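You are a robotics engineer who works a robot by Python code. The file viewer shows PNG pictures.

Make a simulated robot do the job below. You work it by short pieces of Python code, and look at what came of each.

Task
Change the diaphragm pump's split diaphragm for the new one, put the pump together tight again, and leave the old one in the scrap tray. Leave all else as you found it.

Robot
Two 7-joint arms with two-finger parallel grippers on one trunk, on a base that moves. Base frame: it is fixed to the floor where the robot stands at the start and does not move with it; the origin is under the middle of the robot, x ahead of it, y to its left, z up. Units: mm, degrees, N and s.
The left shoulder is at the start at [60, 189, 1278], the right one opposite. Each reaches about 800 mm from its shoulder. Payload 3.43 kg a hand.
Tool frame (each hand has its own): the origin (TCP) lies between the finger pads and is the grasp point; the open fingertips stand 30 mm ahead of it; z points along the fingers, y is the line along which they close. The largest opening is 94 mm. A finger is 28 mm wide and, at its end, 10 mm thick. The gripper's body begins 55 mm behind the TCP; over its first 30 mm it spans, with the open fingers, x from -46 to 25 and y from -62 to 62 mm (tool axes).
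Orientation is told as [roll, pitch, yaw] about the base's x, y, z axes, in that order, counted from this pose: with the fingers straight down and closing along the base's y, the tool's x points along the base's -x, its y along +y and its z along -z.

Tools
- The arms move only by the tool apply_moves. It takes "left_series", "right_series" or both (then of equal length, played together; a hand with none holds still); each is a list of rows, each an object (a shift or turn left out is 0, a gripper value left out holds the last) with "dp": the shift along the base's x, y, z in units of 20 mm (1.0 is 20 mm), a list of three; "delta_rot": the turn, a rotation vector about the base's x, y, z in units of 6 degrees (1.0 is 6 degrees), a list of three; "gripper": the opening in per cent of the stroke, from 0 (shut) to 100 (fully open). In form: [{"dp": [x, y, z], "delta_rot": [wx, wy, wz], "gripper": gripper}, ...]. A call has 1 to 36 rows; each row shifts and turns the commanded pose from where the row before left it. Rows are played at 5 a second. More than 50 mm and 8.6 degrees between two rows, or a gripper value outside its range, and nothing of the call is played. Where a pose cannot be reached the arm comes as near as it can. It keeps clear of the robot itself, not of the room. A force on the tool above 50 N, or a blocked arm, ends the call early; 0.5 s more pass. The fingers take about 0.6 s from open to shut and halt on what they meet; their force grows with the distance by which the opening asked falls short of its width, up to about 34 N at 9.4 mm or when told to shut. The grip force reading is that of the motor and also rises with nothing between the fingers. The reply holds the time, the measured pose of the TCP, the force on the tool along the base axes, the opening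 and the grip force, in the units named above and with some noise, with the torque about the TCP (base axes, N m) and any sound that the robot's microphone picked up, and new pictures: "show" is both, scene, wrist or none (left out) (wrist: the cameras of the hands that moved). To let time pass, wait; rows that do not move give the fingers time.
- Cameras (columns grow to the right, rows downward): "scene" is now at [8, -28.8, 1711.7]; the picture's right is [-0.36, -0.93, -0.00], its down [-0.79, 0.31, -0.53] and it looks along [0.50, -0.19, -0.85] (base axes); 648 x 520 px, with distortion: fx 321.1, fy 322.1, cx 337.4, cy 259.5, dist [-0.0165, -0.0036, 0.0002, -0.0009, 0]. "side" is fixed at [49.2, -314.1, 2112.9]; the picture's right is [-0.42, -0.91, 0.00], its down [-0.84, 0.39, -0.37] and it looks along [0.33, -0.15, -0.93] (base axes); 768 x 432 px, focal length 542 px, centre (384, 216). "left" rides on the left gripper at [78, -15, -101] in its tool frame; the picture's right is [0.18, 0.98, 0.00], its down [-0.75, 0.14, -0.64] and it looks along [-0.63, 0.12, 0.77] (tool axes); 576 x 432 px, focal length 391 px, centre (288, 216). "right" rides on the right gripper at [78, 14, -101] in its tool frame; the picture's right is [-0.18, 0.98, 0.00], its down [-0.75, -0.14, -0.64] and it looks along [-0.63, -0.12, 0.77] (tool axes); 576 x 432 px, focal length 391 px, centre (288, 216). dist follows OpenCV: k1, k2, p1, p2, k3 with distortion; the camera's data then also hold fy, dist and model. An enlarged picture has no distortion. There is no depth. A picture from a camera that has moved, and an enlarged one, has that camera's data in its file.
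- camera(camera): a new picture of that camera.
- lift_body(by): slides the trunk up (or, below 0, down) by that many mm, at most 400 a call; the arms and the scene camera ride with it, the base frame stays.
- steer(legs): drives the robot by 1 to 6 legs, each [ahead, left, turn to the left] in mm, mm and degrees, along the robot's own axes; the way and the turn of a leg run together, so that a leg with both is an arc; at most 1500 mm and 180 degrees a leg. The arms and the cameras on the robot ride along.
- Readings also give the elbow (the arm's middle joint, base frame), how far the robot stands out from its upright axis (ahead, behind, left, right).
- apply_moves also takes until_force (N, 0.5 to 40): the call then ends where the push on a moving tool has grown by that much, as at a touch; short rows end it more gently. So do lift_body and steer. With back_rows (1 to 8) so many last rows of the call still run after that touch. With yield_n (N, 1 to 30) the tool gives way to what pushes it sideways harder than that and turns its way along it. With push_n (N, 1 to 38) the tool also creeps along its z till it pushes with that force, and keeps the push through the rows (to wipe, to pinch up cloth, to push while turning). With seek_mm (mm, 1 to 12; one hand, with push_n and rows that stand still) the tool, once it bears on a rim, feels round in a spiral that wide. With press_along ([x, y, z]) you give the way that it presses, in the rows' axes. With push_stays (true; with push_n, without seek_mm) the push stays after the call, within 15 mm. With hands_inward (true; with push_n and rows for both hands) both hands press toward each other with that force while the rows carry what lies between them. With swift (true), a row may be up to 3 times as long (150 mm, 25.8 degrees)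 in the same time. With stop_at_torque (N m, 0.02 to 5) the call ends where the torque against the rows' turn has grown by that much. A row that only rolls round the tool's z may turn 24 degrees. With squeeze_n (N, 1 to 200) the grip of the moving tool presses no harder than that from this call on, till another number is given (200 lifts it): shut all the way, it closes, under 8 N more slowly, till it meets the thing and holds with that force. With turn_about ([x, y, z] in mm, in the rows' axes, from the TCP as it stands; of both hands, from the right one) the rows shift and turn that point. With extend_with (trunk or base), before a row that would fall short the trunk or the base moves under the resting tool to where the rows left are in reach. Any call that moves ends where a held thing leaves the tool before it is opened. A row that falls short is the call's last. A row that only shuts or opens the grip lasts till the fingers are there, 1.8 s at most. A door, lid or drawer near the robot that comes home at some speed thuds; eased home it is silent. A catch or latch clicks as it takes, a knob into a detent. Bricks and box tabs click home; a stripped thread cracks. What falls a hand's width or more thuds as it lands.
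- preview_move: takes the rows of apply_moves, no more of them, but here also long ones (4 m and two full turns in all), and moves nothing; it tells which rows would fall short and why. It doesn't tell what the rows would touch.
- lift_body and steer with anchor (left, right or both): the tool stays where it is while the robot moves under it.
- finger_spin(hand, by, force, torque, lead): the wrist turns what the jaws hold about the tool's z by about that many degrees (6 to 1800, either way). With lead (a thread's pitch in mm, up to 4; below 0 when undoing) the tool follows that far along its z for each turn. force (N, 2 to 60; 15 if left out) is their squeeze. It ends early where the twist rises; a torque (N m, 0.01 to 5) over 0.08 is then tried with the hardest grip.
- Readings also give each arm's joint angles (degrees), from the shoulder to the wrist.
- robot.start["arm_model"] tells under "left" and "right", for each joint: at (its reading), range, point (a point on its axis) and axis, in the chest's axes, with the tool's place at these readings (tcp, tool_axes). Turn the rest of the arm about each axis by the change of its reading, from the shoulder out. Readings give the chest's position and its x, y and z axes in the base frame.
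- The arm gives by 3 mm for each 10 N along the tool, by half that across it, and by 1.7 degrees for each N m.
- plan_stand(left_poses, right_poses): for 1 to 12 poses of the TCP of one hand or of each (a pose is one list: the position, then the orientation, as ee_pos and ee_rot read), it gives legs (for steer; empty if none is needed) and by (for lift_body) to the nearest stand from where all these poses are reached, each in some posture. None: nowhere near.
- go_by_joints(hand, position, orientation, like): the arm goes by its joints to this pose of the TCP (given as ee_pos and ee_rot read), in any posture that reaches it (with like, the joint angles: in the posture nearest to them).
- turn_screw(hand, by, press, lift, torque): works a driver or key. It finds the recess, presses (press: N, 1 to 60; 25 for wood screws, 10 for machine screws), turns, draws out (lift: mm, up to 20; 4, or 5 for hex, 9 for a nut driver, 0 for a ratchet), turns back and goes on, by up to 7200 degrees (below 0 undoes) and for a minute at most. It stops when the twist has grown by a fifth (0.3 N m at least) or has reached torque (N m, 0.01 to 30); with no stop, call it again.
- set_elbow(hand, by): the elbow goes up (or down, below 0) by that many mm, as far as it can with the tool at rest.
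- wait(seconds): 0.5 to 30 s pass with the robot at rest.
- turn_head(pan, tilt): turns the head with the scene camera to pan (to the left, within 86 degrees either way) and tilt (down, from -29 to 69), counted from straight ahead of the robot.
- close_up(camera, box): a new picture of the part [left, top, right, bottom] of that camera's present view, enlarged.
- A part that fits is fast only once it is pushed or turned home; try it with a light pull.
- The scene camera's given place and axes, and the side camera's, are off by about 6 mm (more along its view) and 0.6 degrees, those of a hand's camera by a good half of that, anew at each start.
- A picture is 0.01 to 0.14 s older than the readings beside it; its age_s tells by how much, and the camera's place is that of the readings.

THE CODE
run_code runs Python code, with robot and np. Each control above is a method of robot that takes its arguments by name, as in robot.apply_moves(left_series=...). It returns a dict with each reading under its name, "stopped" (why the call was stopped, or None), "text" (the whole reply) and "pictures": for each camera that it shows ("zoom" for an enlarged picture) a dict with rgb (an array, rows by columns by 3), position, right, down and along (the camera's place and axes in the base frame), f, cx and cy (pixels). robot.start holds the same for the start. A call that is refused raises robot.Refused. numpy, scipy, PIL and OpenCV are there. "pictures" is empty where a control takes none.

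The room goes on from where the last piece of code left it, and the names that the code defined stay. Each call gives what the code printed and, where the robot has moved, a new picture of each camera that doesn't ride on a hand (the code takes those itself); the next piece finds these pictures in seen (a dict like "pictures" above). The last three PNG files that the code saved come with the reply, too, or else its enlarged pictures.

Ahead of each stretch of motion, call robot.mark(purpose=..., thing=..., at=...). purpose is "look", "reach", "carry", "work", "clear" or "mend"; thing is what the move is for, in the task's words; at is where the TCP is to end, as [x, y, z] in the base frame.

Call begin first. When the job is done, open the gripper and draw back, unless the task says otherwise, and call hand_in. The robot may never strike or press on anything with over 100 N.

Request:
begin()

```text
The code runs in /workdir/runs/start0.
t: 0.0
left_ee_pos: [348.0, -37.3, 1181.7]
left_ee_rot: [0.2, 0.0, 0.0]
left_force: [-0.2, 0.4, -1.0]
left_wrist_torque: [-0.01, -0.01, 0.02]
left_width: 94.0
left_finger_force: 0.1
left_joint angles: [-37.9, 17.7, 8.6, 109.1, 0.0, 44.6, 37.8]
left_elbow: [177.2, 96.1, 1554.4]
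right_ee_pos: [74.4, -545.7, 1156.6]
right_ee_rot: [0.0, 0.0, 0.0]
right_force: [-0.2, 1.3, -0.1]
right_wrist_torque: [0.0, 0.0, 0.01]
right_width: 93.9
right_finger_force: 0.0
right_joint angles: [87.8, 17.3, 13.1, 110.0, 0.0, 39.6, -87.8]
right_elbow: [67.0, -346.3, 1547.7]
trunk travel left (down, up): [-850.0, 140.0]
robot x, y, heading: [2.0, -2.1, -0.1]
stands out: [402.0, 230.0, 279.0, 609.0]
chest position: [0.9, -3.0, 1276.9]
chest axes: [[1.0, 0.0, -0.0003], [0.0, 1.0, 0.0016], [0.0003, -0.0016, 1.0]]
head pan, tilt: [-21.1, 57.7]
at 0 s; pictures: scene, side
```

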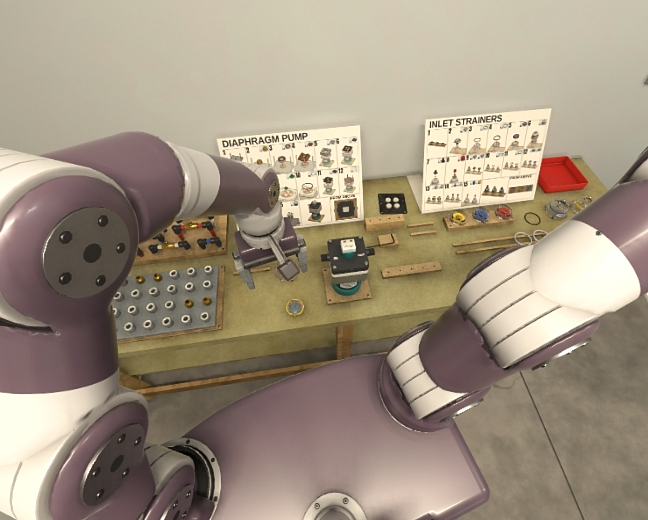

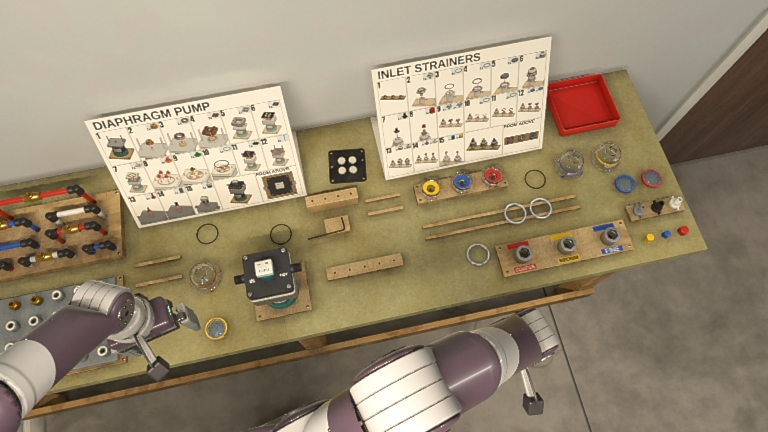

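```python
from PIL import Image
import cv2
def save(p,name):
    Image.fromarray(p['rgb']).save(name)
print(robot.start.keys())
r=robot.close_up(camera='side',box=[80,80,310,230])
print(r['text'])
save(r['pictures']['zoom'],'a.png')
print(r['pictures']['zoom']['rgb'].shape)
r=robot.close_up(camera='side',box=[220,130,420,330])
save(r['pictures']['zoom'],'b.png')
r=robot.close_up(camera='scene',box=[210,120,370,240])
save(r['pictures']['zoom'],'c.png')
```

```text
dict_keys(['stopped', 'text', 't', 'left_ee_pos', 'left_ee_rot', 'left_force', 'left_wrist_torque', 'left_width', 'left_finger_force', 'left_joint angles', 'left_elbow', 'right_ee_pos', 'right_ee_rot', 'right_force', 'right_wrist_torque', 'right_width', 'right_finger_force', 'right_joint angles', 'right_elbow', 'trunk travel left (down, up)', 'robot x, y, heading', 'stands out', 'chest position', 'chest axes', 'head pan, tilt', 'pictures', 'arm_model'])
2.88 times; it has an f, cx and cy of its own
(432, 768, 3)
at 0 s; pictures: a.png, b.png, c.png
```

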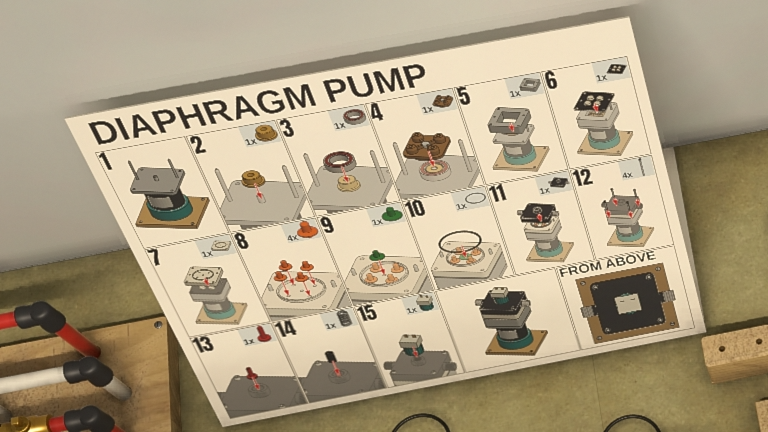

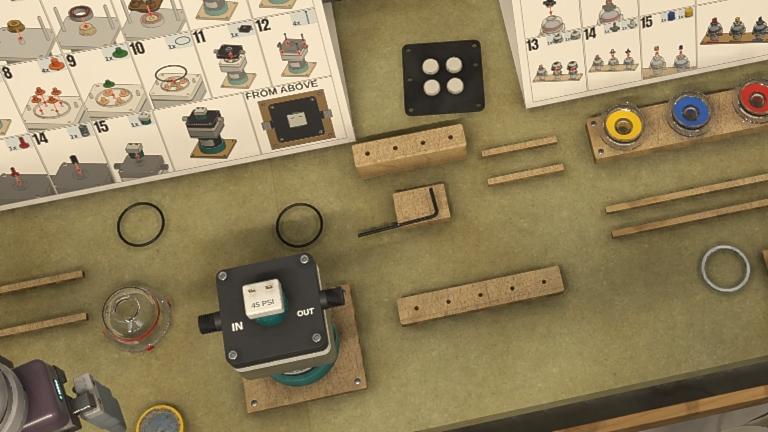

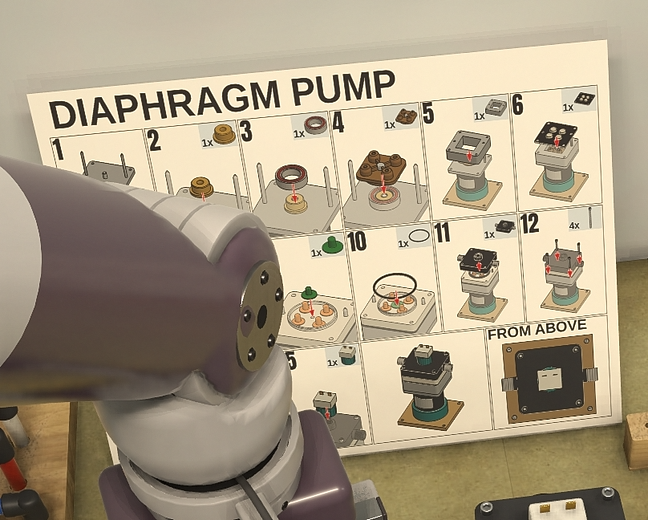

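```python
def zoom(cam,box,name):
    r=robot.close_up(camera=cam,box=box)
    p=r['pictures']['zoom']
    save(p,name)
    return p
zoom('side',[185,90,295,162],'a.png')
zoom('side',[115,150,225,222],'b.png')
zoom('side',[195,138,305,210],'c.png')
```

```text
at 0 s; pictures: a.png, b.png, c.png
```

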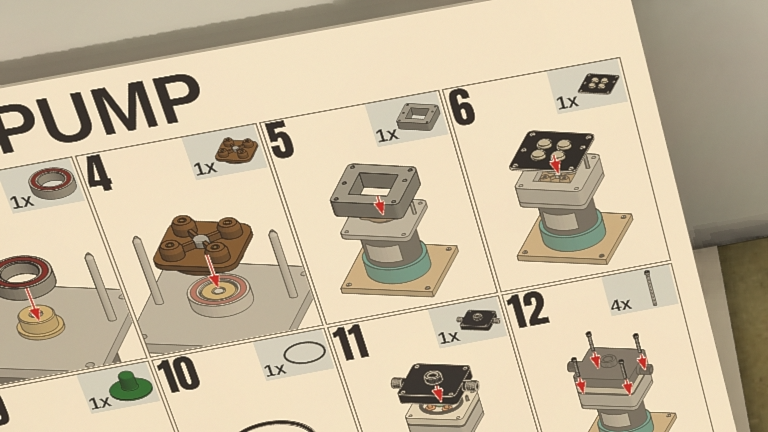

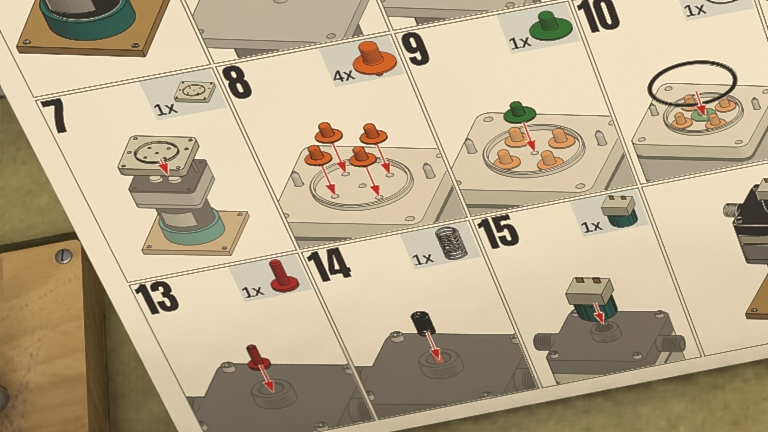

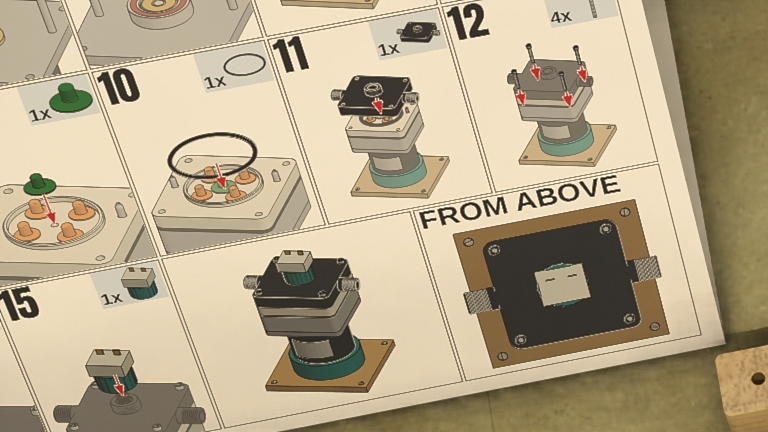

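```python
zoom('side',[215,240,335,325],'a.png')
zoom('side',[290,140,420,245],'b.png')
zoom('scene',[300,220,400,310],'c.png')
```

```text
at 0 s; pictures: a.png, b.png, c.png
```

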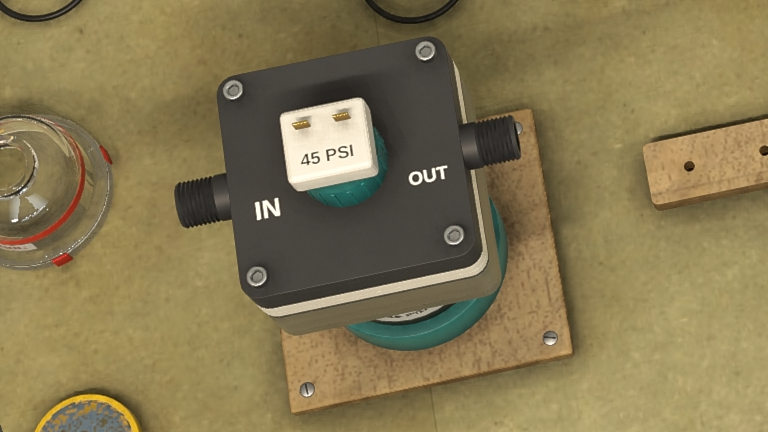

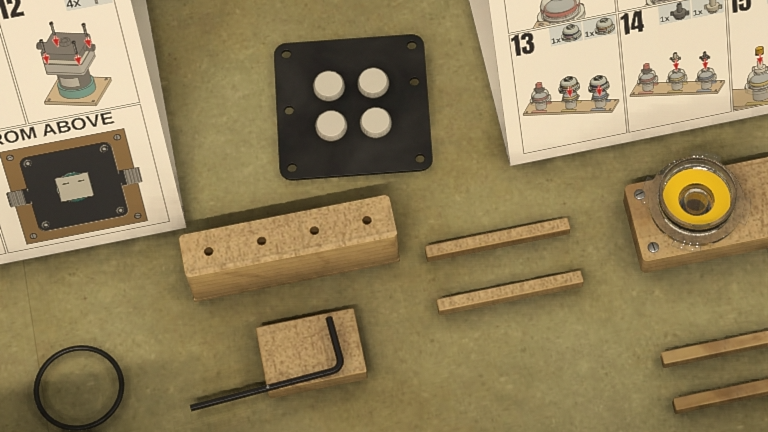

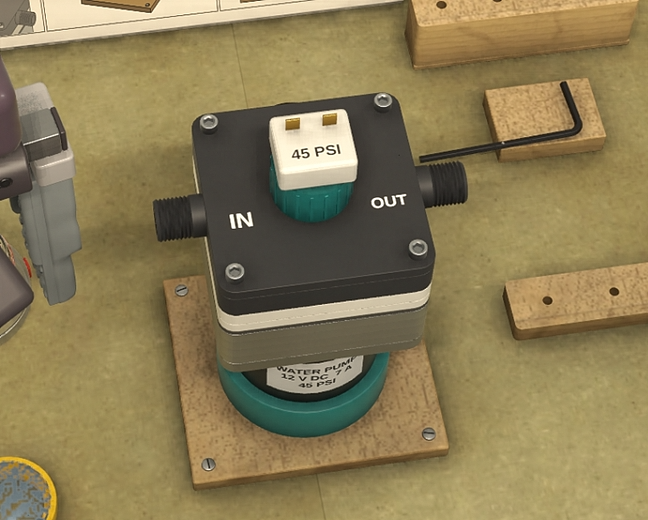

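```python
def ray(p,u,v):
    x=(u-p['cx'])/p['f']; y=(v-p['cy'])/p.get('fy',p['f'])
    if p.get('dist') is not None and np.any(p['dist']):
        K=np.array([[p['f'],0,p['cx']],[0,p.get('fy',p['f']),p['cy']],[0,0,1.]])
        x,y=cv2.undistortPoints(np.array([[[u,v]]],float),K,np.array(p['dist'],float))[0,0]
    d=np.array(p['along'])+x*np.array(p['right'])+y*np.array(p['down'])
    return np.array(p['position'],float),d/np.linalg.norm(d)
def tri(*obs):
    A=np.zeros((3,3));b=np.zeros(3);R=[]
    for p,u,v in obs:
        o,d=ray(p,u,v);M=np.eye(3)-np.outer(d,d);A+=M;b+=M@o;R.append((o,M))
    X=np.linalg.solve(A,b)
    return X,[round(float(np.linalg.norm(M@(X-o))),1) for o,M in R]
def onz(p,u,v,z):
    o,d=ray(p,u,v);return o+d*(z-o[2])/d[2]
def proj(p,X):
    d=np.array(X,float)-np.array(p['position'])
    z=d@np.array(p['along'])
    return np.array([p['cx']+p['f']*(d@np.array(p['right']))/z,p['cy']+p.get('fy',p['f'])*(d@np.array(p['down']))/z])
np.set_printoptions(precision=1,suppress=True,linewidth=150)
A=zoom('side',[215,240,335,325],'a.png')
B=zoom('side',[290,140,420,245],'b.png')
C=zoom('scene',[300,220,400,310],'c.png')
D=zoom('scene',[355,180,455,260],'d.png')
print({k:v for k,v in A.items() if k!='rgb'})
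print({k:v for k,v in robot.start['pictures']['scene'].items() if k!='rgb'})
for n,a,c in [('s BL',(233,90),(209,122)),('s BR',(425,50),(383,100)),('s FL',(256,276),(234,271)),('s FR',(454,235),(418,247)),('base FL',(307,389),(208,464)),('base FR',(550,338),(429,433))]:
    print(n,*tri((A,*a),(C,*c)))
print(robot.start['arm_model'])
```

```text
{'position': array([  49.2, -314.1, 2112.9]), 'right': array([-0.4, -0.9,  0. ]), 'down': array([-0.8,  0.4, -0.4]), 'along': array([ 0.3, -0.2, -0.9]), 'f': 2753.9, 'cx': 938.0, 'cy': -122.0, 'age_s': 0.059}
{'position': array([   8. ,  -28.8, 1711.7]), 'right': array([-0.4, -0.9, -0. ]), 'down': array([-0.8,  0.3, -0.5]), 'along': array([ 0.5, -0.2, -0.8]), 'f': 321.1, 'cx': 337.4, 'cy': 259.5, 'fy': 322.1, 'dist': array([-0., -0.,  0., -0.,  0.]), 'model': 'radial', 'age_s': 0.036}
s BL [ 483.4 -190.4 1008.9] [0.2, 0.2]
s BR [ 464.9 -269.9 1010.9] [0.6, 0.6]
s FL [ 404.3 -172.5 1008.5] [0.5, 0.5]
s FR [ 385.2 -252.3 1011.3] [0.8, 0.8]
base FL [ 399.2 -153.9  834.2] [1.2, 1.2]
base FR [ 371.7 -265.8  841.2] [1.6, 1.6]
{'left': {'at': [-37.88, 17.69, 8.57, 109.11, 0.03, 44.61, 37.85], 'range': [[-129.0, 129.0], [-18.0, 155.0], [-26.0, 95.0], [2.0, 147.0], [-164.0, 164.0], [-115.0, 55.0], [-172.0, 172.0]], 'point': [[59.6, 190.7, -99.9], [59.6, 190.9, 0.1], [97.6, 161.5, 151.4], [177.6, 99.5, 278.6], [245.0, 46.9, 241.5], [347.1, -32.6, 110.7], [347.1, -32.8, 40.7]], 'axis': [[-0.0003, 0.0016, 1.0], [0.614, 0.7893, -0.0011], [0.614, 0.7893, -0.0011], [0.614, 0.7893, -0.0011], [-0.5547, 0.4325, 0.7108], [0.6136, 0.7896, -0.0015], [-0.0003, 0.0021, 1.0]], 'slides': [False, False, False, False, False, False, False], 'tcp': [347.1, -33.0, -94.3], 'tool_axes': [[-1.0, 0.0001, -0.0003], [0.0001, 1.0, -0.0021], [0.0003, -0.0021, -1.0]]},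 'right': {'at': [87.75, 17.25, 13.05, 110.02, -0.01, 39.63, -87.75], 'range': [[-129.0, 129.0], [-18.0, 155.0], [-26.0, 95.0], [2.0, 147.0], [-164.0, 164.0], [-115.0, 55.0], [-172.0, 172.0]], 'point': [[59.6, -186.9, -99.3], [59.6, -186.8, 0.7], [61.4, -233.6, 152.4], [65.6, -343.4, 272.2], [68.9, -425.3, 227.8], [73.5, -542.9, 86.4], [73.5, -543.1, 16.4]], 'axis': [[0.0003, -0.0016, -1.0], [0.9992, 0.0392, 0.0003], [0.9992, 0.0392, 0.0003], [0.9992, 0.0392, 0.0003], [0.0253, -0.6392, -0.7686], [0.9992, 0.0393, 0.0002], [0.0003, -0.0025, -1.0]], 'slides': [False, False, False, False, False, False, False], 'tcp': [73.6, -543.4, -118.6], 'tool_axes': [[-1.0, -0.0001, -0.0003], [-0.0001, 1.0, -0.0025], [0.0003, -0.0025, -1.0]]}}
at 0 s; pictures: b.png, c.png, d.png
```

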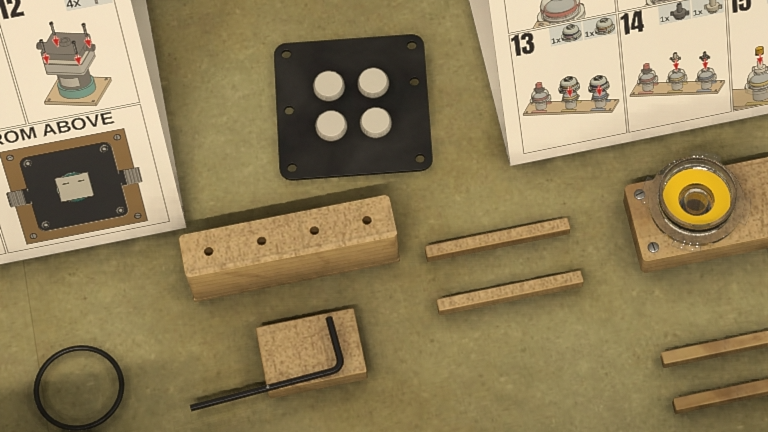

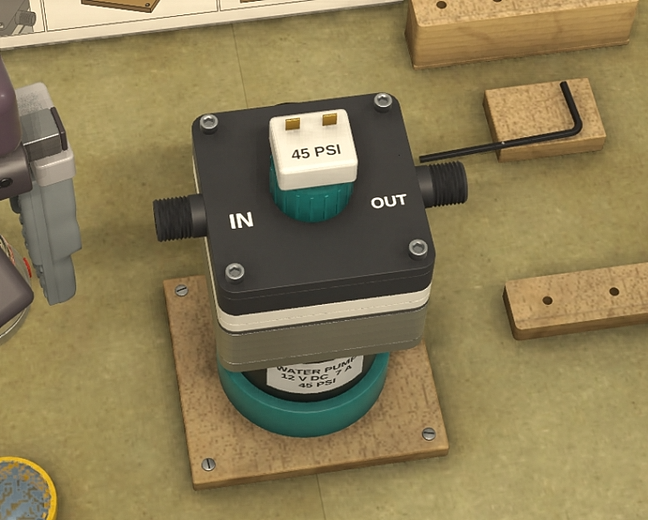

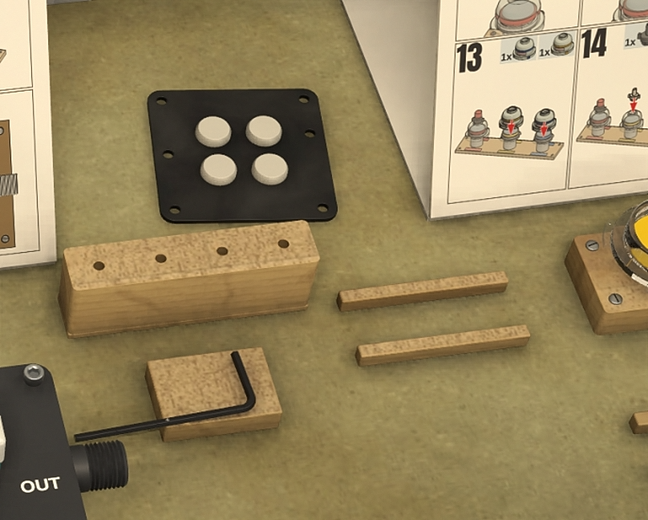

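```python
pts={'key short tip':((330,318),(235,353)),'key long tip':((192,408),(76,438)),'key bend':((339,368),(250,405)),
'rack1':((208,251),(98,265)),'rack2':((261,241),(160,258)),'rack3':((314,230),(222,251)),'rack4':((367,220),(283,243)),
'dia BL':((286,54),(162,100)),'dia BR':((411,45),(303,99)),'dia FL':((291,168),(174,209)),'dia FR':((420,159),(323,208)),'dia pinL':((289,110),(167,154)),'dia pinR':((414,82),(309,133)),
'pist BL':((329,84),(213,129)),'pist BR':((373,81),(264,128)),'pist FL':((331,124),(218,167)),'pist FR':((375,120),(270,167)),
'blk BL':((256,325),(147,362)),'blk BR':((353,308),(262,348)),'blk FR':((366,373),(283,412)),'blk FR bot':((366,378),(280,428)),
'rail1 L':((427,248),(339,294)),'rail1 R':((569,220),(506,274)),'rail2 L':((438,301),(358,348)),'rail2 R':((582,273),(528,328)),
'rack FL bot':((193,299),(68,336)),'rack FL top':((187,276),(72,291))}
for n,(b,d) in pts.items(): print(n,*tri((B,*b),(D,*d)))
E=zoom('side',[530,55,650,150],'a.png')
F=zoom('scene',[520,140,610,210],'b.png')
G=zoom('side',[120,200,440,380],'c.png')
```

```text
key short tip [ 544.3 -427.9  848.4] [0.8, 0.8]
key long tip [ 526.5 -329.9  846.4] [0.8, 0.8]
key bend [ 511.8 -420.   848.9] [1.0, 1.0]
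rack1 [ 606.4 -375.9  872. ] [0.6, 0.6]
rack2 [ 598.5 -407.5  872.8] [0.7, 0.7]
rack3 [ 591.5 -439.7  872.6] [1.0, 1.0]
rack4 [ 583.8 -471.2  873.7] [0.7, 0.7]
dia BL [ 730.7 -475.7  834.1] [0.6, 0.6]
dia BR [ 703.  -551.9  833.4] [0.7, 0.7]
dia FL [ 654.2 -446.9  834.4] [0.6, 0.6]
dia FR [ 625.  -523.6  834.9] [0.9, 0.9]
dia pinL [ 693.9 -461.9  831.9] [0.4, 0.4]
dia pinR [ 677.1 -542.3  834.6] [0.5, 0.5]
pist BL [ 697.9 -491.9  836.7] [0.4, 0.4]
pist BR [ 687.  -518.2  838.4] [0.6, 0.6]
pist FL [ 670.8 -481.7  837.2] [0.5, 0.5]
pist FR [ 661.  -508.6  837.2] [1.1, 1.1]
blk BL [ 561.8 -386.1  839.7] [1.6, 1.6]
blk BR [ 545.2 -443.9  844.7] [1.5, 1.5]
blk FR [ 501.7 -433.6  849.2] [1.1, 1.1]
blk FR bot [ 503.  -434.2  834.2] [2.3, 2.3]
rail1 L [ 566. -502.  838.] [0.8, 0.8]
rail1 R [ 544.1 -589.8  841.6] [1.4, 1.4]
rail2 L [ 529.8 -493.5  839.5] [1.1, 1.1]
rail2 R [ 507.9 -581.6  842.4] [1.6, 1.6]
rack FL bot [ 597.9 -357.7  831.1] [1.4, 1.4]
rack FL top [ 598.8 -358.3  867.2] [0.4, 0.4]
at 0 s; pictures: a.png, b.png, c.png
```

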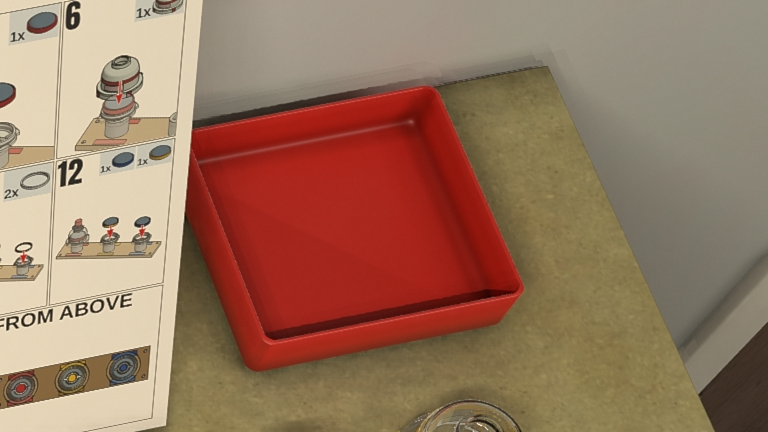

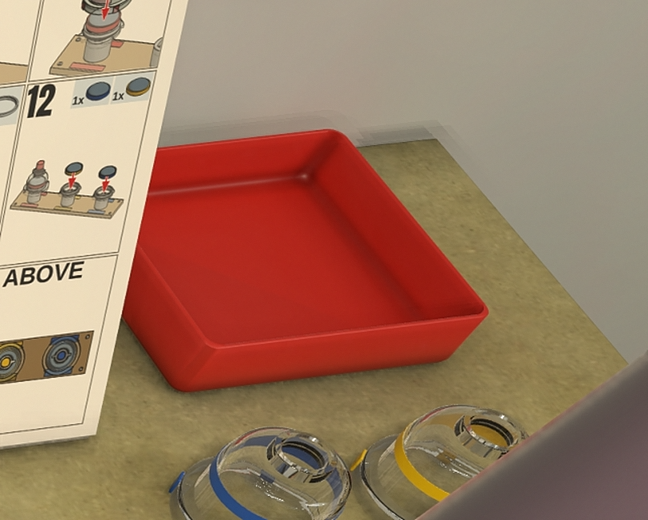

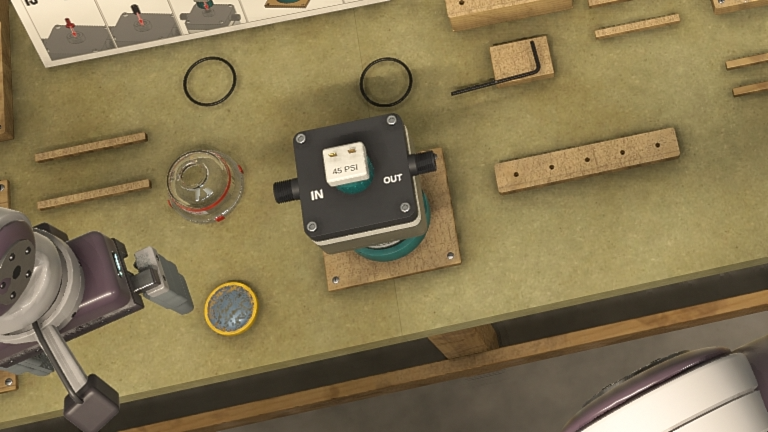

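```python
for n,(e,f) in {'tray FR':((522,290),(487,313)),'tray FL':((268,342),(215,347)),'tray BR':((432,88),(335,130)),'bench BR':((548,67),(436,140))}.items(): print(n,*tri((E,*e),(F,*f)))
for q in [(100,395),(400,335),(760,262)]: print('edge',onz(G,*q,829))
L0=robot.camera(camera='left')['pictures']['left']; save(L0,'a.png')
R0=robot.camera(camera='right')['pictures']['right']; save(R0,'b.png')
C2=zoom('scene',[320,235,378,293],'c.png')
```

```text
tray FR [  482.4 -1207.4   870.5] [1.4, 1.4]
tray FL [  513.8 -1053.4   872.4] [1.8, 1.8]
tray BR [  626.2 -1239.4   868.6] [0.2, 0.2]
bench BR [  625.7 -1341.8   831.4] [0.8, 0.8]
edge [392.4  90.2 829. ]
edge [ 324.5 -190.9  829. ]
edge [ 240.9 -541.5  829. ]
at 0 s; pictures: a.png, b.png, c.png
```

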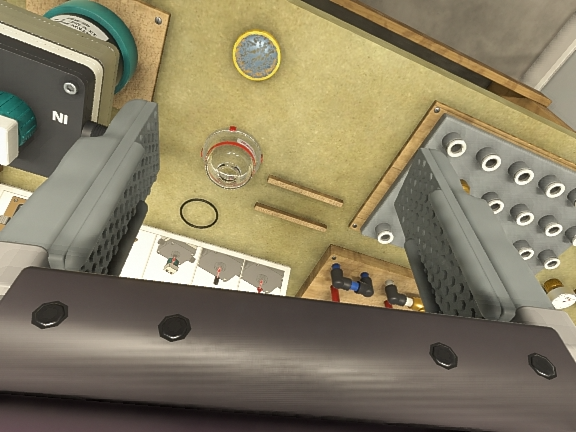

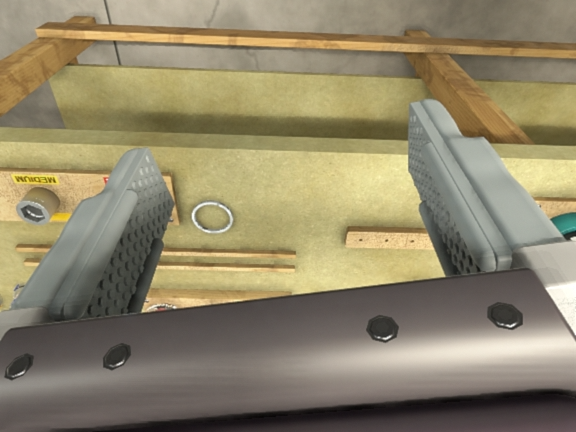

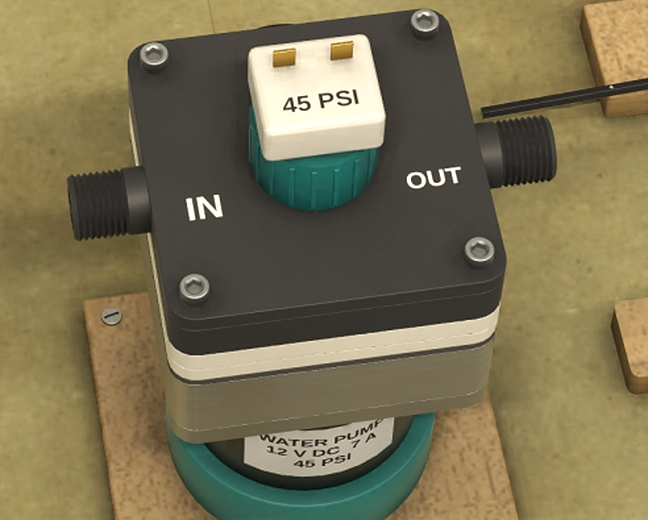

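```python
L1=zoom('left',[0,0,200,180],'a.png')
A2=zoom('side',[228,240,324,312],'b.png')
th=np.radians(-13.0); U=np.array([np.cos(th),np.sin(th),0]); V=np.array([-np.sin(th),np.cos(th),0]); Z=np.array([0,0,1.])
PC=np.array([434.5,-221.3,0])
def loc(X): d=np.array(X)-PC; return np.array([d@U,d@V,d[2]])
def onplane(p,u,v,n,X0):
    o,d=ray(p,u,v); return o+d*((np.array(X0)-o)@n)/(d@n)
for z in (1010,1006,1004):
  print(z)
  for q in [(153,55),(425,20),(194,287),(479,250),(146,160),(150,200),(470,100),(485,170),(200,30),(380,10),(260,311),(400,293)]:
    print('  ',q,loc(onz(C2,*q,z)))
```

```text
1010
   (153, 55) [  39.7   41.4 1010. ]
   (425, 20) [  40.8  -41.2 1010. ]
   (194, 287) [ -41.9   40.3 1010. ]
   (479, 250) [ -41.3  -41.9 1010. ]
   (146, 160) [   2.8   48.2 1010. ]
   (150, 200) [ -11.1   48.9 1010. ]
   (470, 100) [  10.2  -49.1 1010. ]
   (485, 170) [ -14.7  -48.8 1010. ]
   (200, 30) [  46.8   26.2 1010. ]
   (380, 10) [  46.4  -28.4 1010. ]
   (260, 311) [ -52.3   23.  1010. ]
   (400, 293) [ -52.1  -17.1 1010. ]
1006
   (153, 55) [  42.5   41.1 1006. ]
   (425, 20) [  43.7  -41.9 1006. ]
   (194, 287) [ -39.5   40.  1006. ]
   (479, 250) [ -38.9  -42.7 1006. ]
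   (146, 160) [   5.4   48.  1006. ]
   (150, 200) [  -8.6   48.6 1006. ]
   (470, 100) [  12.9  -49.9 1006. ]
   (485, 170) [ -12.2  -49.6 1006. ]
   (200, 30) [  49.7   25.9 1006. ]
   (380, 10) [  49.3  -29.1 1006. ]
   (260, 311) [ -50.    22.6 1006. ]
   (400, 293) [ -49.8  -17.7 1006. ]
1004
   (153, 55) [  43.9   40.9 1004. ]
   (425, 20) [  45.1  -42.3 1004. ]
   (194, 287) [ -38.3   39.8 1004. ]
   (479, 250) [ -37.7  -43.1 1004. ]
   (146, 160) [   6.7   47.9 1004. ]
   (150, 200) [  -7.3   48.5 1004. ]
   (470, 100) [  14.2  -50.3 1004. ]
   (485, 170) [ -10.9  -50.  1004. ]
   (200, 30) [  51.1   25.7 1004. ]
   (380, 10) [  50.7  -29.5 1004. ]
   (260, 311) [ -48.9   22.4 1004. ]
   (400, 293) [ -48.7  -18.  1004. ]
at 0 s; pictures: a.png, b.png
```

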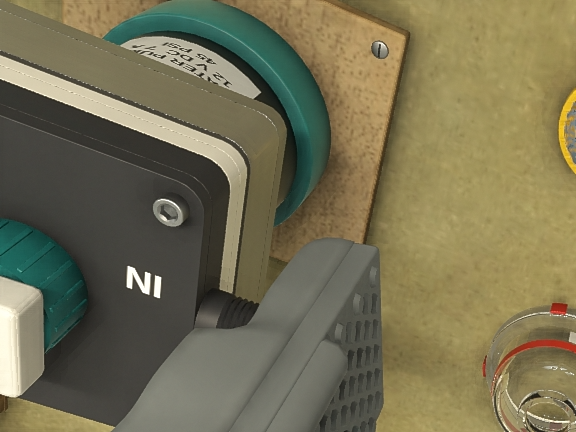

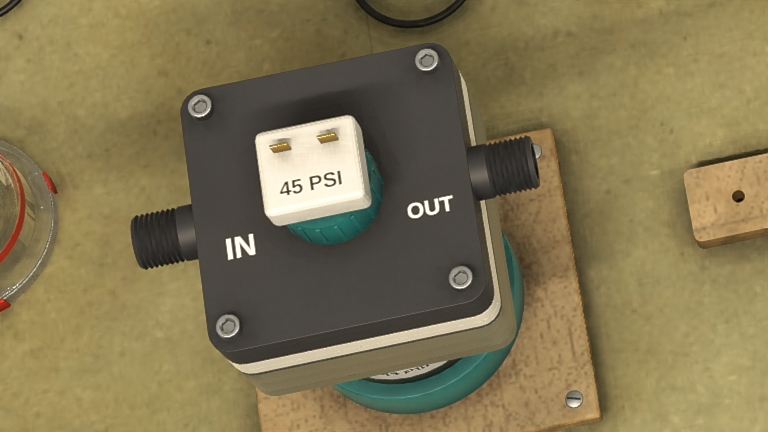

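```python
big=cv2.resize(C2['rgb'][270:460,150:400],None,fx=3,fy=3,interpolation=cv2.INTER_CUBIC); Image.fromarray(big).save('a.png')
col=C2['rgb'][285:440,330].astype(int)
for i in range(0,155,2): print(285+i,col[i],round(onplane(C2,330,285+i,U,PC-50*U)[2],1),end=' | ')
print()
for n,a,c in [('sw BL',(256,133),(249,43)),('sw BR',(358,115),(370,33)),('sw FL',(265,213),(260,139)),('sw FR',(371,194),(384,124)),('tab L',(279,144),(284,52)),('tab R',(327,133),(342,45)),('portL',(135,241),(72,207)),('portR',(536,162),(552,148))]:
    X,e=tri((A2,*a),(C2,*c)); print(n,loc(X),e)
```

```text
285 [71 68 63] 1015.6 | 287 [72 69 64] 1014.5 | 289 [72 69 64] 1013.4 | 291 [72 69 64] 1012.3 | 293 [72 68 64] 1011.2 | 295 [70 67 62] 1010.0 | 297 [72 68 63] 1008.9 | 299 [70 67 62] 1007.8 | 301 [91 87 80] 1006.7 | 303 [58 53 47] 1005.6 | 305 [55 50 45] 1004.4 | 307 [55 52 47] 1003.3 | 309 [54 52 47] 1002.2 | 311 [55 51 46] 1001.0 | 313 [64 59 53] 999.9 | 315 [55 52 46] 998.8 | 317 [53 51 46] 997.6 | 319 [54 52 47] 996.5 | 321 [52 50 45] 995.3 | 323 [52 51 46] 994.2 | 325 [53 51 46] 993.0 | 327 [54 52 46] 991.9 | 329 [54 50 45] 990.7 | 331 [53 50 45] 989.6 | 333 [52 50 45] 988.4 | 335 [54 52 46] 987.2 | 337 [42 37 26] 986.1 | 339 [239 227 200] 984.9 | 341 [215 201 171] 983.7 | 343 [214 201 172] 982.5 | 345 [213 201 172] 981.4 | 347 [214 201 172] 980.2 | 349 [214 200 171] 979.0 | 351 [216 203 173] 977.8 | 353 [223 209 179] 976.6 | 355 [210 196 167] 975.4 | 357 [213 199 170] 974.2 | 359 [212 197 169] 973.0 | 361 [216 203 175] 971.8 | 363 [104  96  78] 970.6 | 365 [73 67 57] 969.4 | 367 [88 82 69] 968.2 | 369 [116 109  87] 967.0 | 371 [113 106  81] 965.8 | 373 [116 108  82] 964.5 | 375 [118 111  84] 963.3 | 377 [113 106  80] 962.1 | 379 [113 106  80] 960.9 | 381 [116 109  84] 959.6 | 383 [115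 109  82] 958.4 | 385 [114 106  81] 957.2 | 387 [115 107  81] 955.9 | 389 [116 107  83] 954.7 | 391 [114 105  80] 953.4 | 393 [115 106  80] 952.2 | 395 [116 107  81] 950.9 | 397 [114 105  79] 949.7 | 399 [115 107  80] 948.4 | 401 [116 107  80] 947.2 | 403 [117 107  81] 945.9 | 405 [114 105  79] 944.6 | 407 [115 108  81] 943.3 | 409 [116 107  80] 942.1 | 411 [116 108  81] 940.8 | 413 [125 117  93] 939.5 | 415 [105  98  73] 938.2 | 417 [109 101  75] 936.9 | 419 [109 102  76] 935.6 | 421 [108 101  74] 934.4 | 423 [107 100  74] 933.1 | 425 [97 90 68] 931.8 | 427 [54 47 31] 930.4 | 429 [182 174 156] 929.1 | 431 [184 175 155] 927.8 | 433 [185 176 156] 926.5 | 435 [186 176 156] 925.2 | 437 [188 178 158] 923.9 | 439 [188 179 157] 922.6 | 
sw BL [  14.2   16.3 1046. ] [0.2, 0.2]
sw BR [  13.9  -18.4 1044.5] [0.1, 0.1]
sw FL [ -12.3   17.7 1037.3] [0.6, 0.6]
sw FR [ -12.6  -18.1 1037.2] [0.0, 0.0]
tab L [   6.8    7.9 1050.7] [0.3, 0.3]
tab R [   7.3   -8.6 1050.3] [0.5, 0.5]
portL [  0.7  71.6 993.9] [0.9, 0.9]
portR [ -1.1 -71.9 997.5] [1.0, 1.0]
at 0 s; pictures: a.png
```

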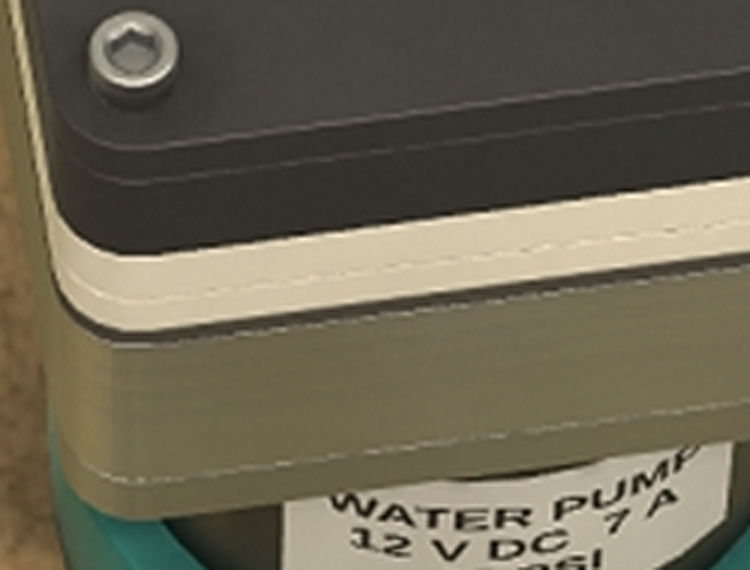

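```python
from scipy.spatial.transform import Rotation as Rot, Slerp
from scipy.interpolate import PchipInterpolator
RR0=np.diag([-1.,1,-1])
def R_of(rpy): return Rot.from_euler('xyz',rpy,degrees=True).as_matrix()@RR0
def rpy_of(R): return Rot.from_matrix(R@RR0.T).as_euler('xyz',degrees=True)
def Rv(axis,deg): a=np.array(axis,float); return Rot.from_rotvec(a/np.linalg.norm(a)*np.radians(deg)).as_matrix()
def W(u,v,z): return PC+u*U+v*V+z*Z
ST=dict(robot.start)
def upd(r):
    for k,v in r.items():
        if k not in('pictures',): ST[k]=v
    return r
def pose(h): return np.array(ST[h+'_ee_pos'],float),R_of(ST[h+'_ee_rot'])
def show(r=None,hands=('left','right')):
    r=r or ST
    print('t',r.get('t'),'stopped:',r.get('stopped'))
    for h in hands:
        print(' ',h,'pos',r[h+'_ee_pos'],'rot',r[h+'_ee_rot'],'F',r[h+'_force'],'T',r[h+'_wrist_torque'],'w',r[h+'_width'],'gf',r[h+'_finger_force'],'q',r[h+'_joint angles'])
def curve(p0,R0,wps,rnd=0.35,N=600):
    # dense path through waypoints (p,R); corners rounded
    P=[np.array(p0,float)];Rs=[R0]
    for p,R in wps:
        P.append(P[-1] if p is None else np.array(p,float)); Rs.append(Rs[-1] if R is None else R)
    P=np.array(P); rot=Rot.from_matrix(np.array(Rs))
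    ang=np.degrees((rot[1:]*rot[:-1].inv()).magnitude())
    seg=np.maximum(np.maximum(np.linalg.norm(np.diff(P,axis=0),axis=1),ang*5.5),1e-3)
    s=np.r_[0,np.cumsum(seg)]; t=np.unique(np.r_[np.linspace(0,s[-1],N)])
    pos=PchipInterpolator(s,P)(t) if (len(s)>2 and rnd) else np.array([np.interp(t,s,P[:,i]) for i in range(3)]).T
    return pos,Slerp(s,rot)(np.clip(t,0,s[-1]))
def cost(pos,rot,v,w):
    dl=np.linalg.norm(np.diff(pos,axis=0),axis=1); da=np.degrees((rot[1:]*rot[:-1].inv()).magnitude())
    return np.r_[0,np.cumsum(np.maximum(np.maximum(dl/v,da/w),1e-9))]
def prof(n):
    k=min(2,n//3); sp=np.ones(n)
    for i in range(k): sp[i]=sp[-1-i]=(i+1)/(k+1)
    return np.r_[0,np.cumsum(sp)]/sp.sum(),sp.sum()
def plan(paths,v=40,w=7.8,grip={},start={},nmin=1,rnd=1):
    cur={};need=0
    for h,wps in paths.items():
        p0,R0=start.get(h) or pose(h)
        pos,rot=curve(p0,R0,wps,rnd); c=cost(pos,rot,v,w); cur[h]=(pos,rot,c); need=max(need,c[-1])
    n=max(nmin,1)
    while prof(n)[1]<need: n+=1
    f=prof(n)[0]; out={}
    for h,(pos,rot,c) in cur.items():
        q=np.clip(f*c[-1],0,c[-1]); pp=np.array([np.interp(q,c,pos[:,i]) for i in range(3)]).T; rr=Slerp(c,rot)(q)
        rows=[{'dp':((pp[i+1]-pp[i])/20).tolist(),'delta_rot':(np.degrees((rr[i+1]*rr[i].inv()).as_rotvec())/6).tolist()} for i in range(n)]
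        if h in grip:
            g=grip[h]; g,at=g if isinstance(g,tuple) else (g,0)
            rows[min(n-1,int(at*n))]['gripper']=float(np.clip(g/94*100,0,100))
        out[h+'_series']=rows
    return out
def play(rows,**kw):
    n=len(next(iter(rows.values())))
    for i in range(0,n,36):
        r=upd(robot.apply_moves(**{k:v[i:i+36] for k,v in rows.items()},**kw))
        if r['stopped']: break
    return r
def prev(rows):
    r=robot.preview_move(**rows); print(r['text']); return r
def pic(cam,name=None):
    p=robot.camera(camera=cam)['pictures'][cam]; p=dict(p); p['cam']=cam
    if cam in('left','right'): p['tp'],p['tR']=pose(cam)
    if name: save(p,name)
    return p
def ortho(p,z,ur=(-150,400),vr=(300,-1000),s=1.0):
    us=np.arange(ur[1],ur[0],-1/s);vs=np.arange(vr[0],vr[1],-1/s)
    X=PC+us[:,None,None]*U+vs[None,:,None]*V+z*Z-np.array(p['position'])
    zz=X@np.array(p['along']); mx=p['cx']+p['f']*(X@np.array(p['right']))/zz; my=p['cy']+p.get('fy',p['f'])*(X@np.array(p['down']))/zz
    im=cv2.remap(p['rgb'],mx.astype('f4'),my.astype('f4'),cv2.INTER_CUBIC)
    return im
S0=robot.start['pictures']['side']
im=ortho(S0,830).copy()
for u in range(-100,400,100):
    cv2.line(im,(0,400-u),(1300,400-u),(0,255,255),1); cv2.putText(im,str(u),(2,398-u),0,0.5,(0,0,255),1)
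for v in range(300,-1000,-100):
    cv2.line(im,(300-v,0),(300-v,550),(0,255,255),1); cv2.putText(im,str(v),(302-v,545),0,0.5,(0,0,255),1)
Image.fromarray(im).save('a.png')
ktip=np.array([526.5,-329.9,847.]);kb=np.array([511.8,-420.,848.]); ka=(ktip-kb);ka[2]=0;ka/=np.linalg.norm(ka)
kyaw=np.degrees(np.arctan2(ka[1],ka[0]));print(kyaw)
KP=kb+ka*66
rows=plan({'right':[([250,-490,1150],R_of([0,0,kyaw])),(KP+[0,0,200],None),(KP+[0,0,22],None)]},v=45)
prev(rows)
```

```text
80.73371877208605
every row is in reach
at 0 s; pictures: scene, side, a.png
```

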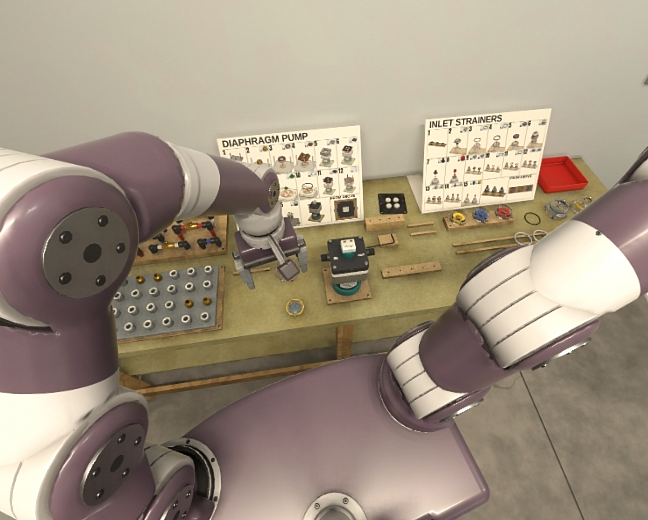

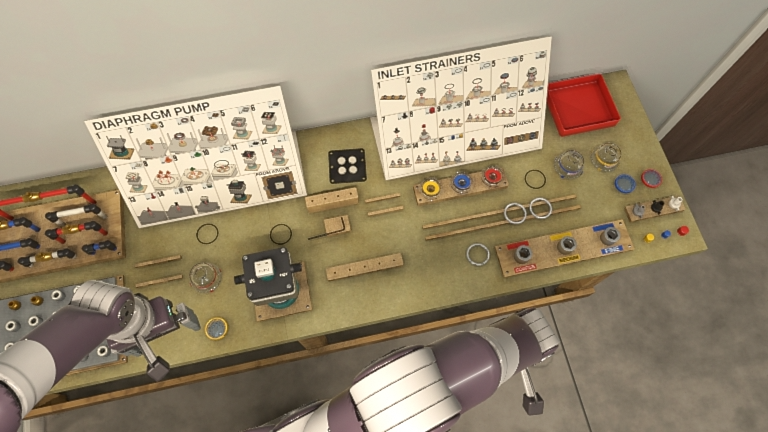

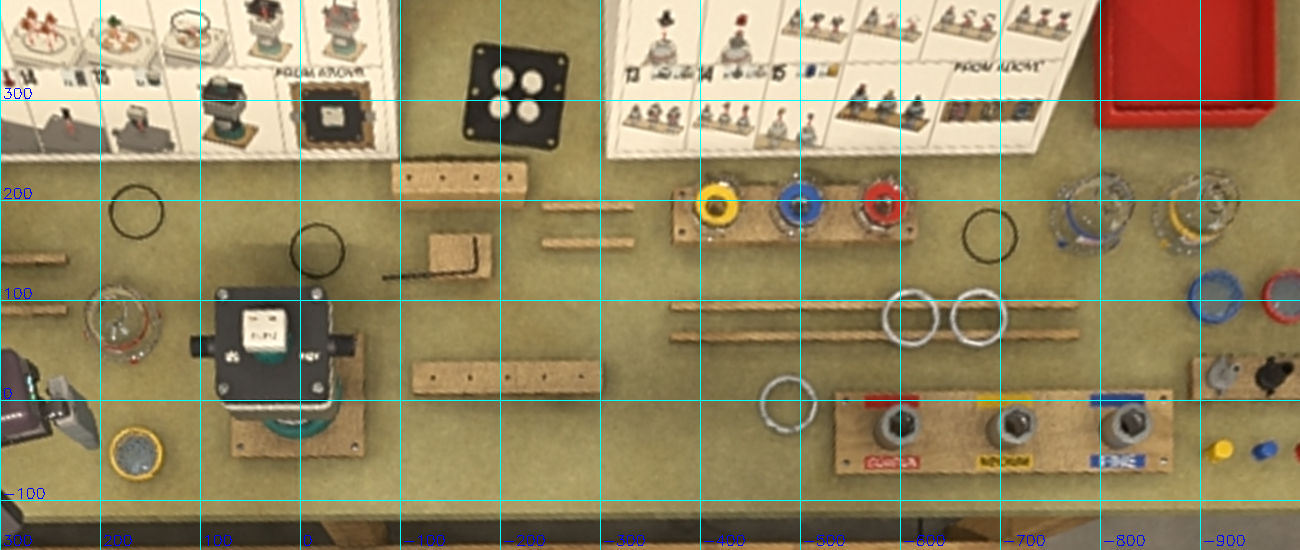

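```python
robot.mark(purpose='reach',thing='hex key',at=(KP+[0,0,22]).tolist())
r=play(plan({'right':[([270,-470,1120],R_of([0,0,kyaw]))]},grip={'right':36}))
show(r)
Ra=pic('right','a.png')
```

```text
t 3.8 stopped: None
  left pos [348.5, -37.1, 1181.3] rot [0.2, 0.1, 0.0] F [0.1, -0.4, 0.2] T [-0.01, 0.01, -0.04] w 94.0 gf 0.2 q [-37.9, 17.7, 8.6, 109.1, 0.0, 44.7, 37.9]
  right pos [270.1, -468.5, 1121.1] rot [0.0, 0.2, 80.6] F [0.0, 0.5, 0.0] T [-0.04, 0.01, 0.01] w 36.5 gf 0.0 q [53.1, 18.8, 17.3, 111.4, -0.3, 32.3, -133.4]
at 4 s; pictures: scene, side, a.png
```

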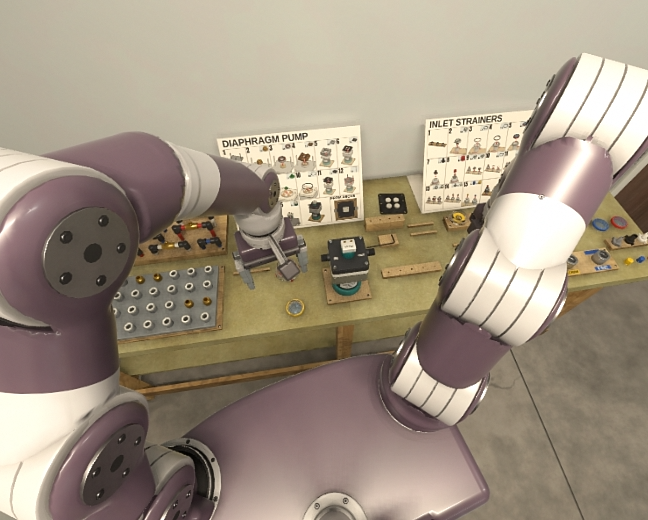

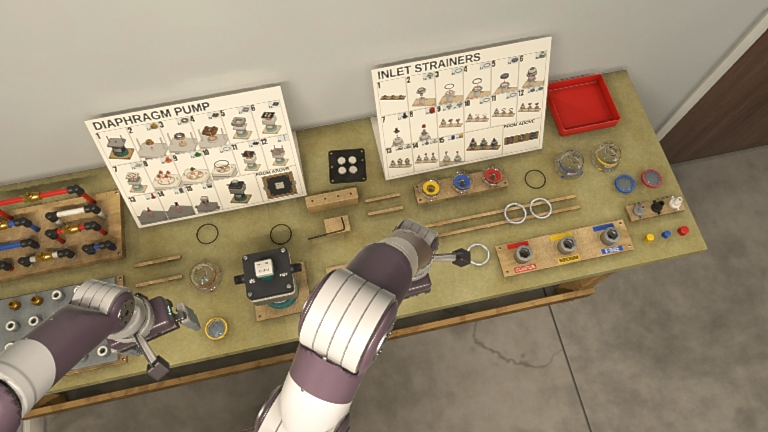

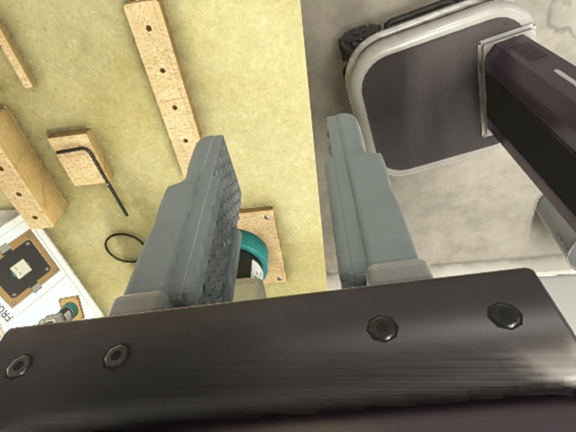

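```python
for z in (0,100,200,250):
    print(z,[onz(Ra,*q,z)[:2] for q in [(338,40),(346,80),(356,130),(440,160),(440,10),(480,145),(530,10)]])
print(ST['stands out'],ST['robot x, y, heading'],ST['chest position'])
Z1=zoom('right',[310,0,576,200],'a.png')
Z2=zoom('scene',[290,300,420,400],'b.png')
Z3=zoom('side',[230,300,400,400],'c.png')
```

```text
0 [array([ 221.3, -171.9]), array([229.4, -47.8]), array([241. , 132.4]), array([-16.8, 353.8]), array([ -70.5, -150.9]), array([-156.1,  339. ]), array([-309. ,  -63.9])]
100 [array([ 223.1, -202.2]), array([230.4, -88.3]), array([241.1,  77.1]), array([  4.4, 280.4]), array([ -44.8, -182.9]), array([-123.4,  266.8]), array([-263.9, -103.1])]
200 [array([ 224.8, -232.5]), array([ 231.5, -128.8]), array([241.3,  21.8]), array([ 25.7, 207. ]), array([ -19.2, -215. ]), array([-90.8, 194.6]), array([-218.7, -142.2])]
250 [array([ 225.7, -247.7]), array([ 232. , -149.1]), array([241.3,  -5.8]), array([ 36.3, 170.3]), array([  -6.4, -231. ]), array([-74.5, 158.5]), array([-196.1, -161.8])]
[403.0, 230.0, 279.0, 570.0] [2.0, -2.1, -0.1] [1.7, -1.2, 1277.2]
at 4 s; pictures: a.png, b.png, c.png
```

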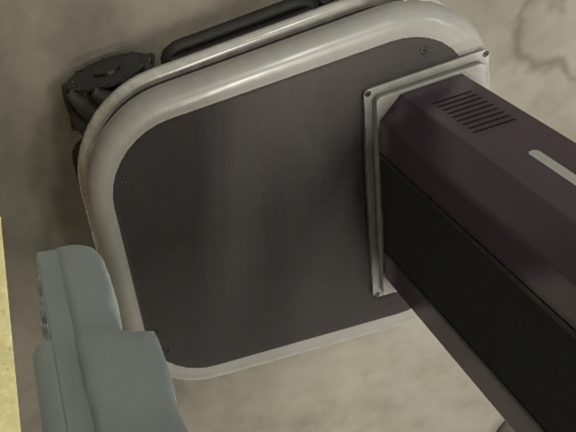

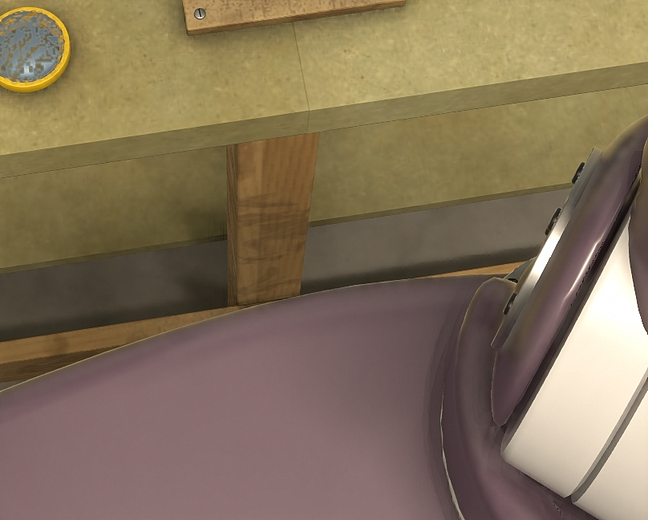

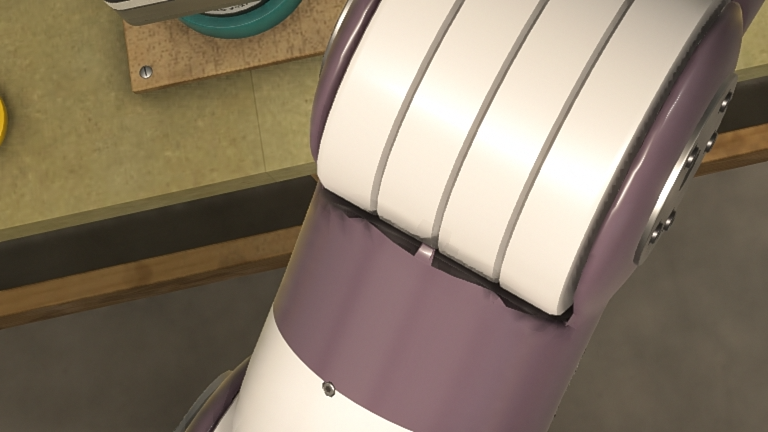

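```python
def lineuz(obs):
    A=[];b=[]
    for p,u,v in obs:
        o,d=ray(p,u,v); n=np.cross(d,V); n/=np.linalg.norm(n)
        A.append([n@U,n@Z]); b.append(n@(o-PC))
    return np.linalg.lstsq(np.array(A),np.array(b),rcond=None)[0]
print('rail',lineuz([(R0,300,39),(Z3,150,290),(Z2,60,350)]), 'edge',lineuz([(R0,300,143),(Z3,150,205),(Z2,60,147),(Ra,312,150)]))
r=play(plan({'right':[((KP+[-15,-8,200]),None),(KP+[0,0,110],R_of([0,0,kyaw]))]}))
show(r,['right'])
Rb=pic('right','a.png')
print(proj(Rb,ktip),proj(Rb,kb))
```

```text
rail [-75.3 226.2] edge [-116.1  823.3]
t 6.8 stopped: None
  right pos [523.0, -356.4, 958.8] rot [0.1, -0.1, 80.6] F [-1.0, 0.4, 0.2] T [-0.03, -0.01, 0.03] w 36.5 gf 0.0 q [19.9, 61.7, 12.9, 69.0, 0.1, 36.4, -100.5]
[294.8 120.8] [258.5 -66.8]
at 7 s; pictures: scene, side, a.png
```

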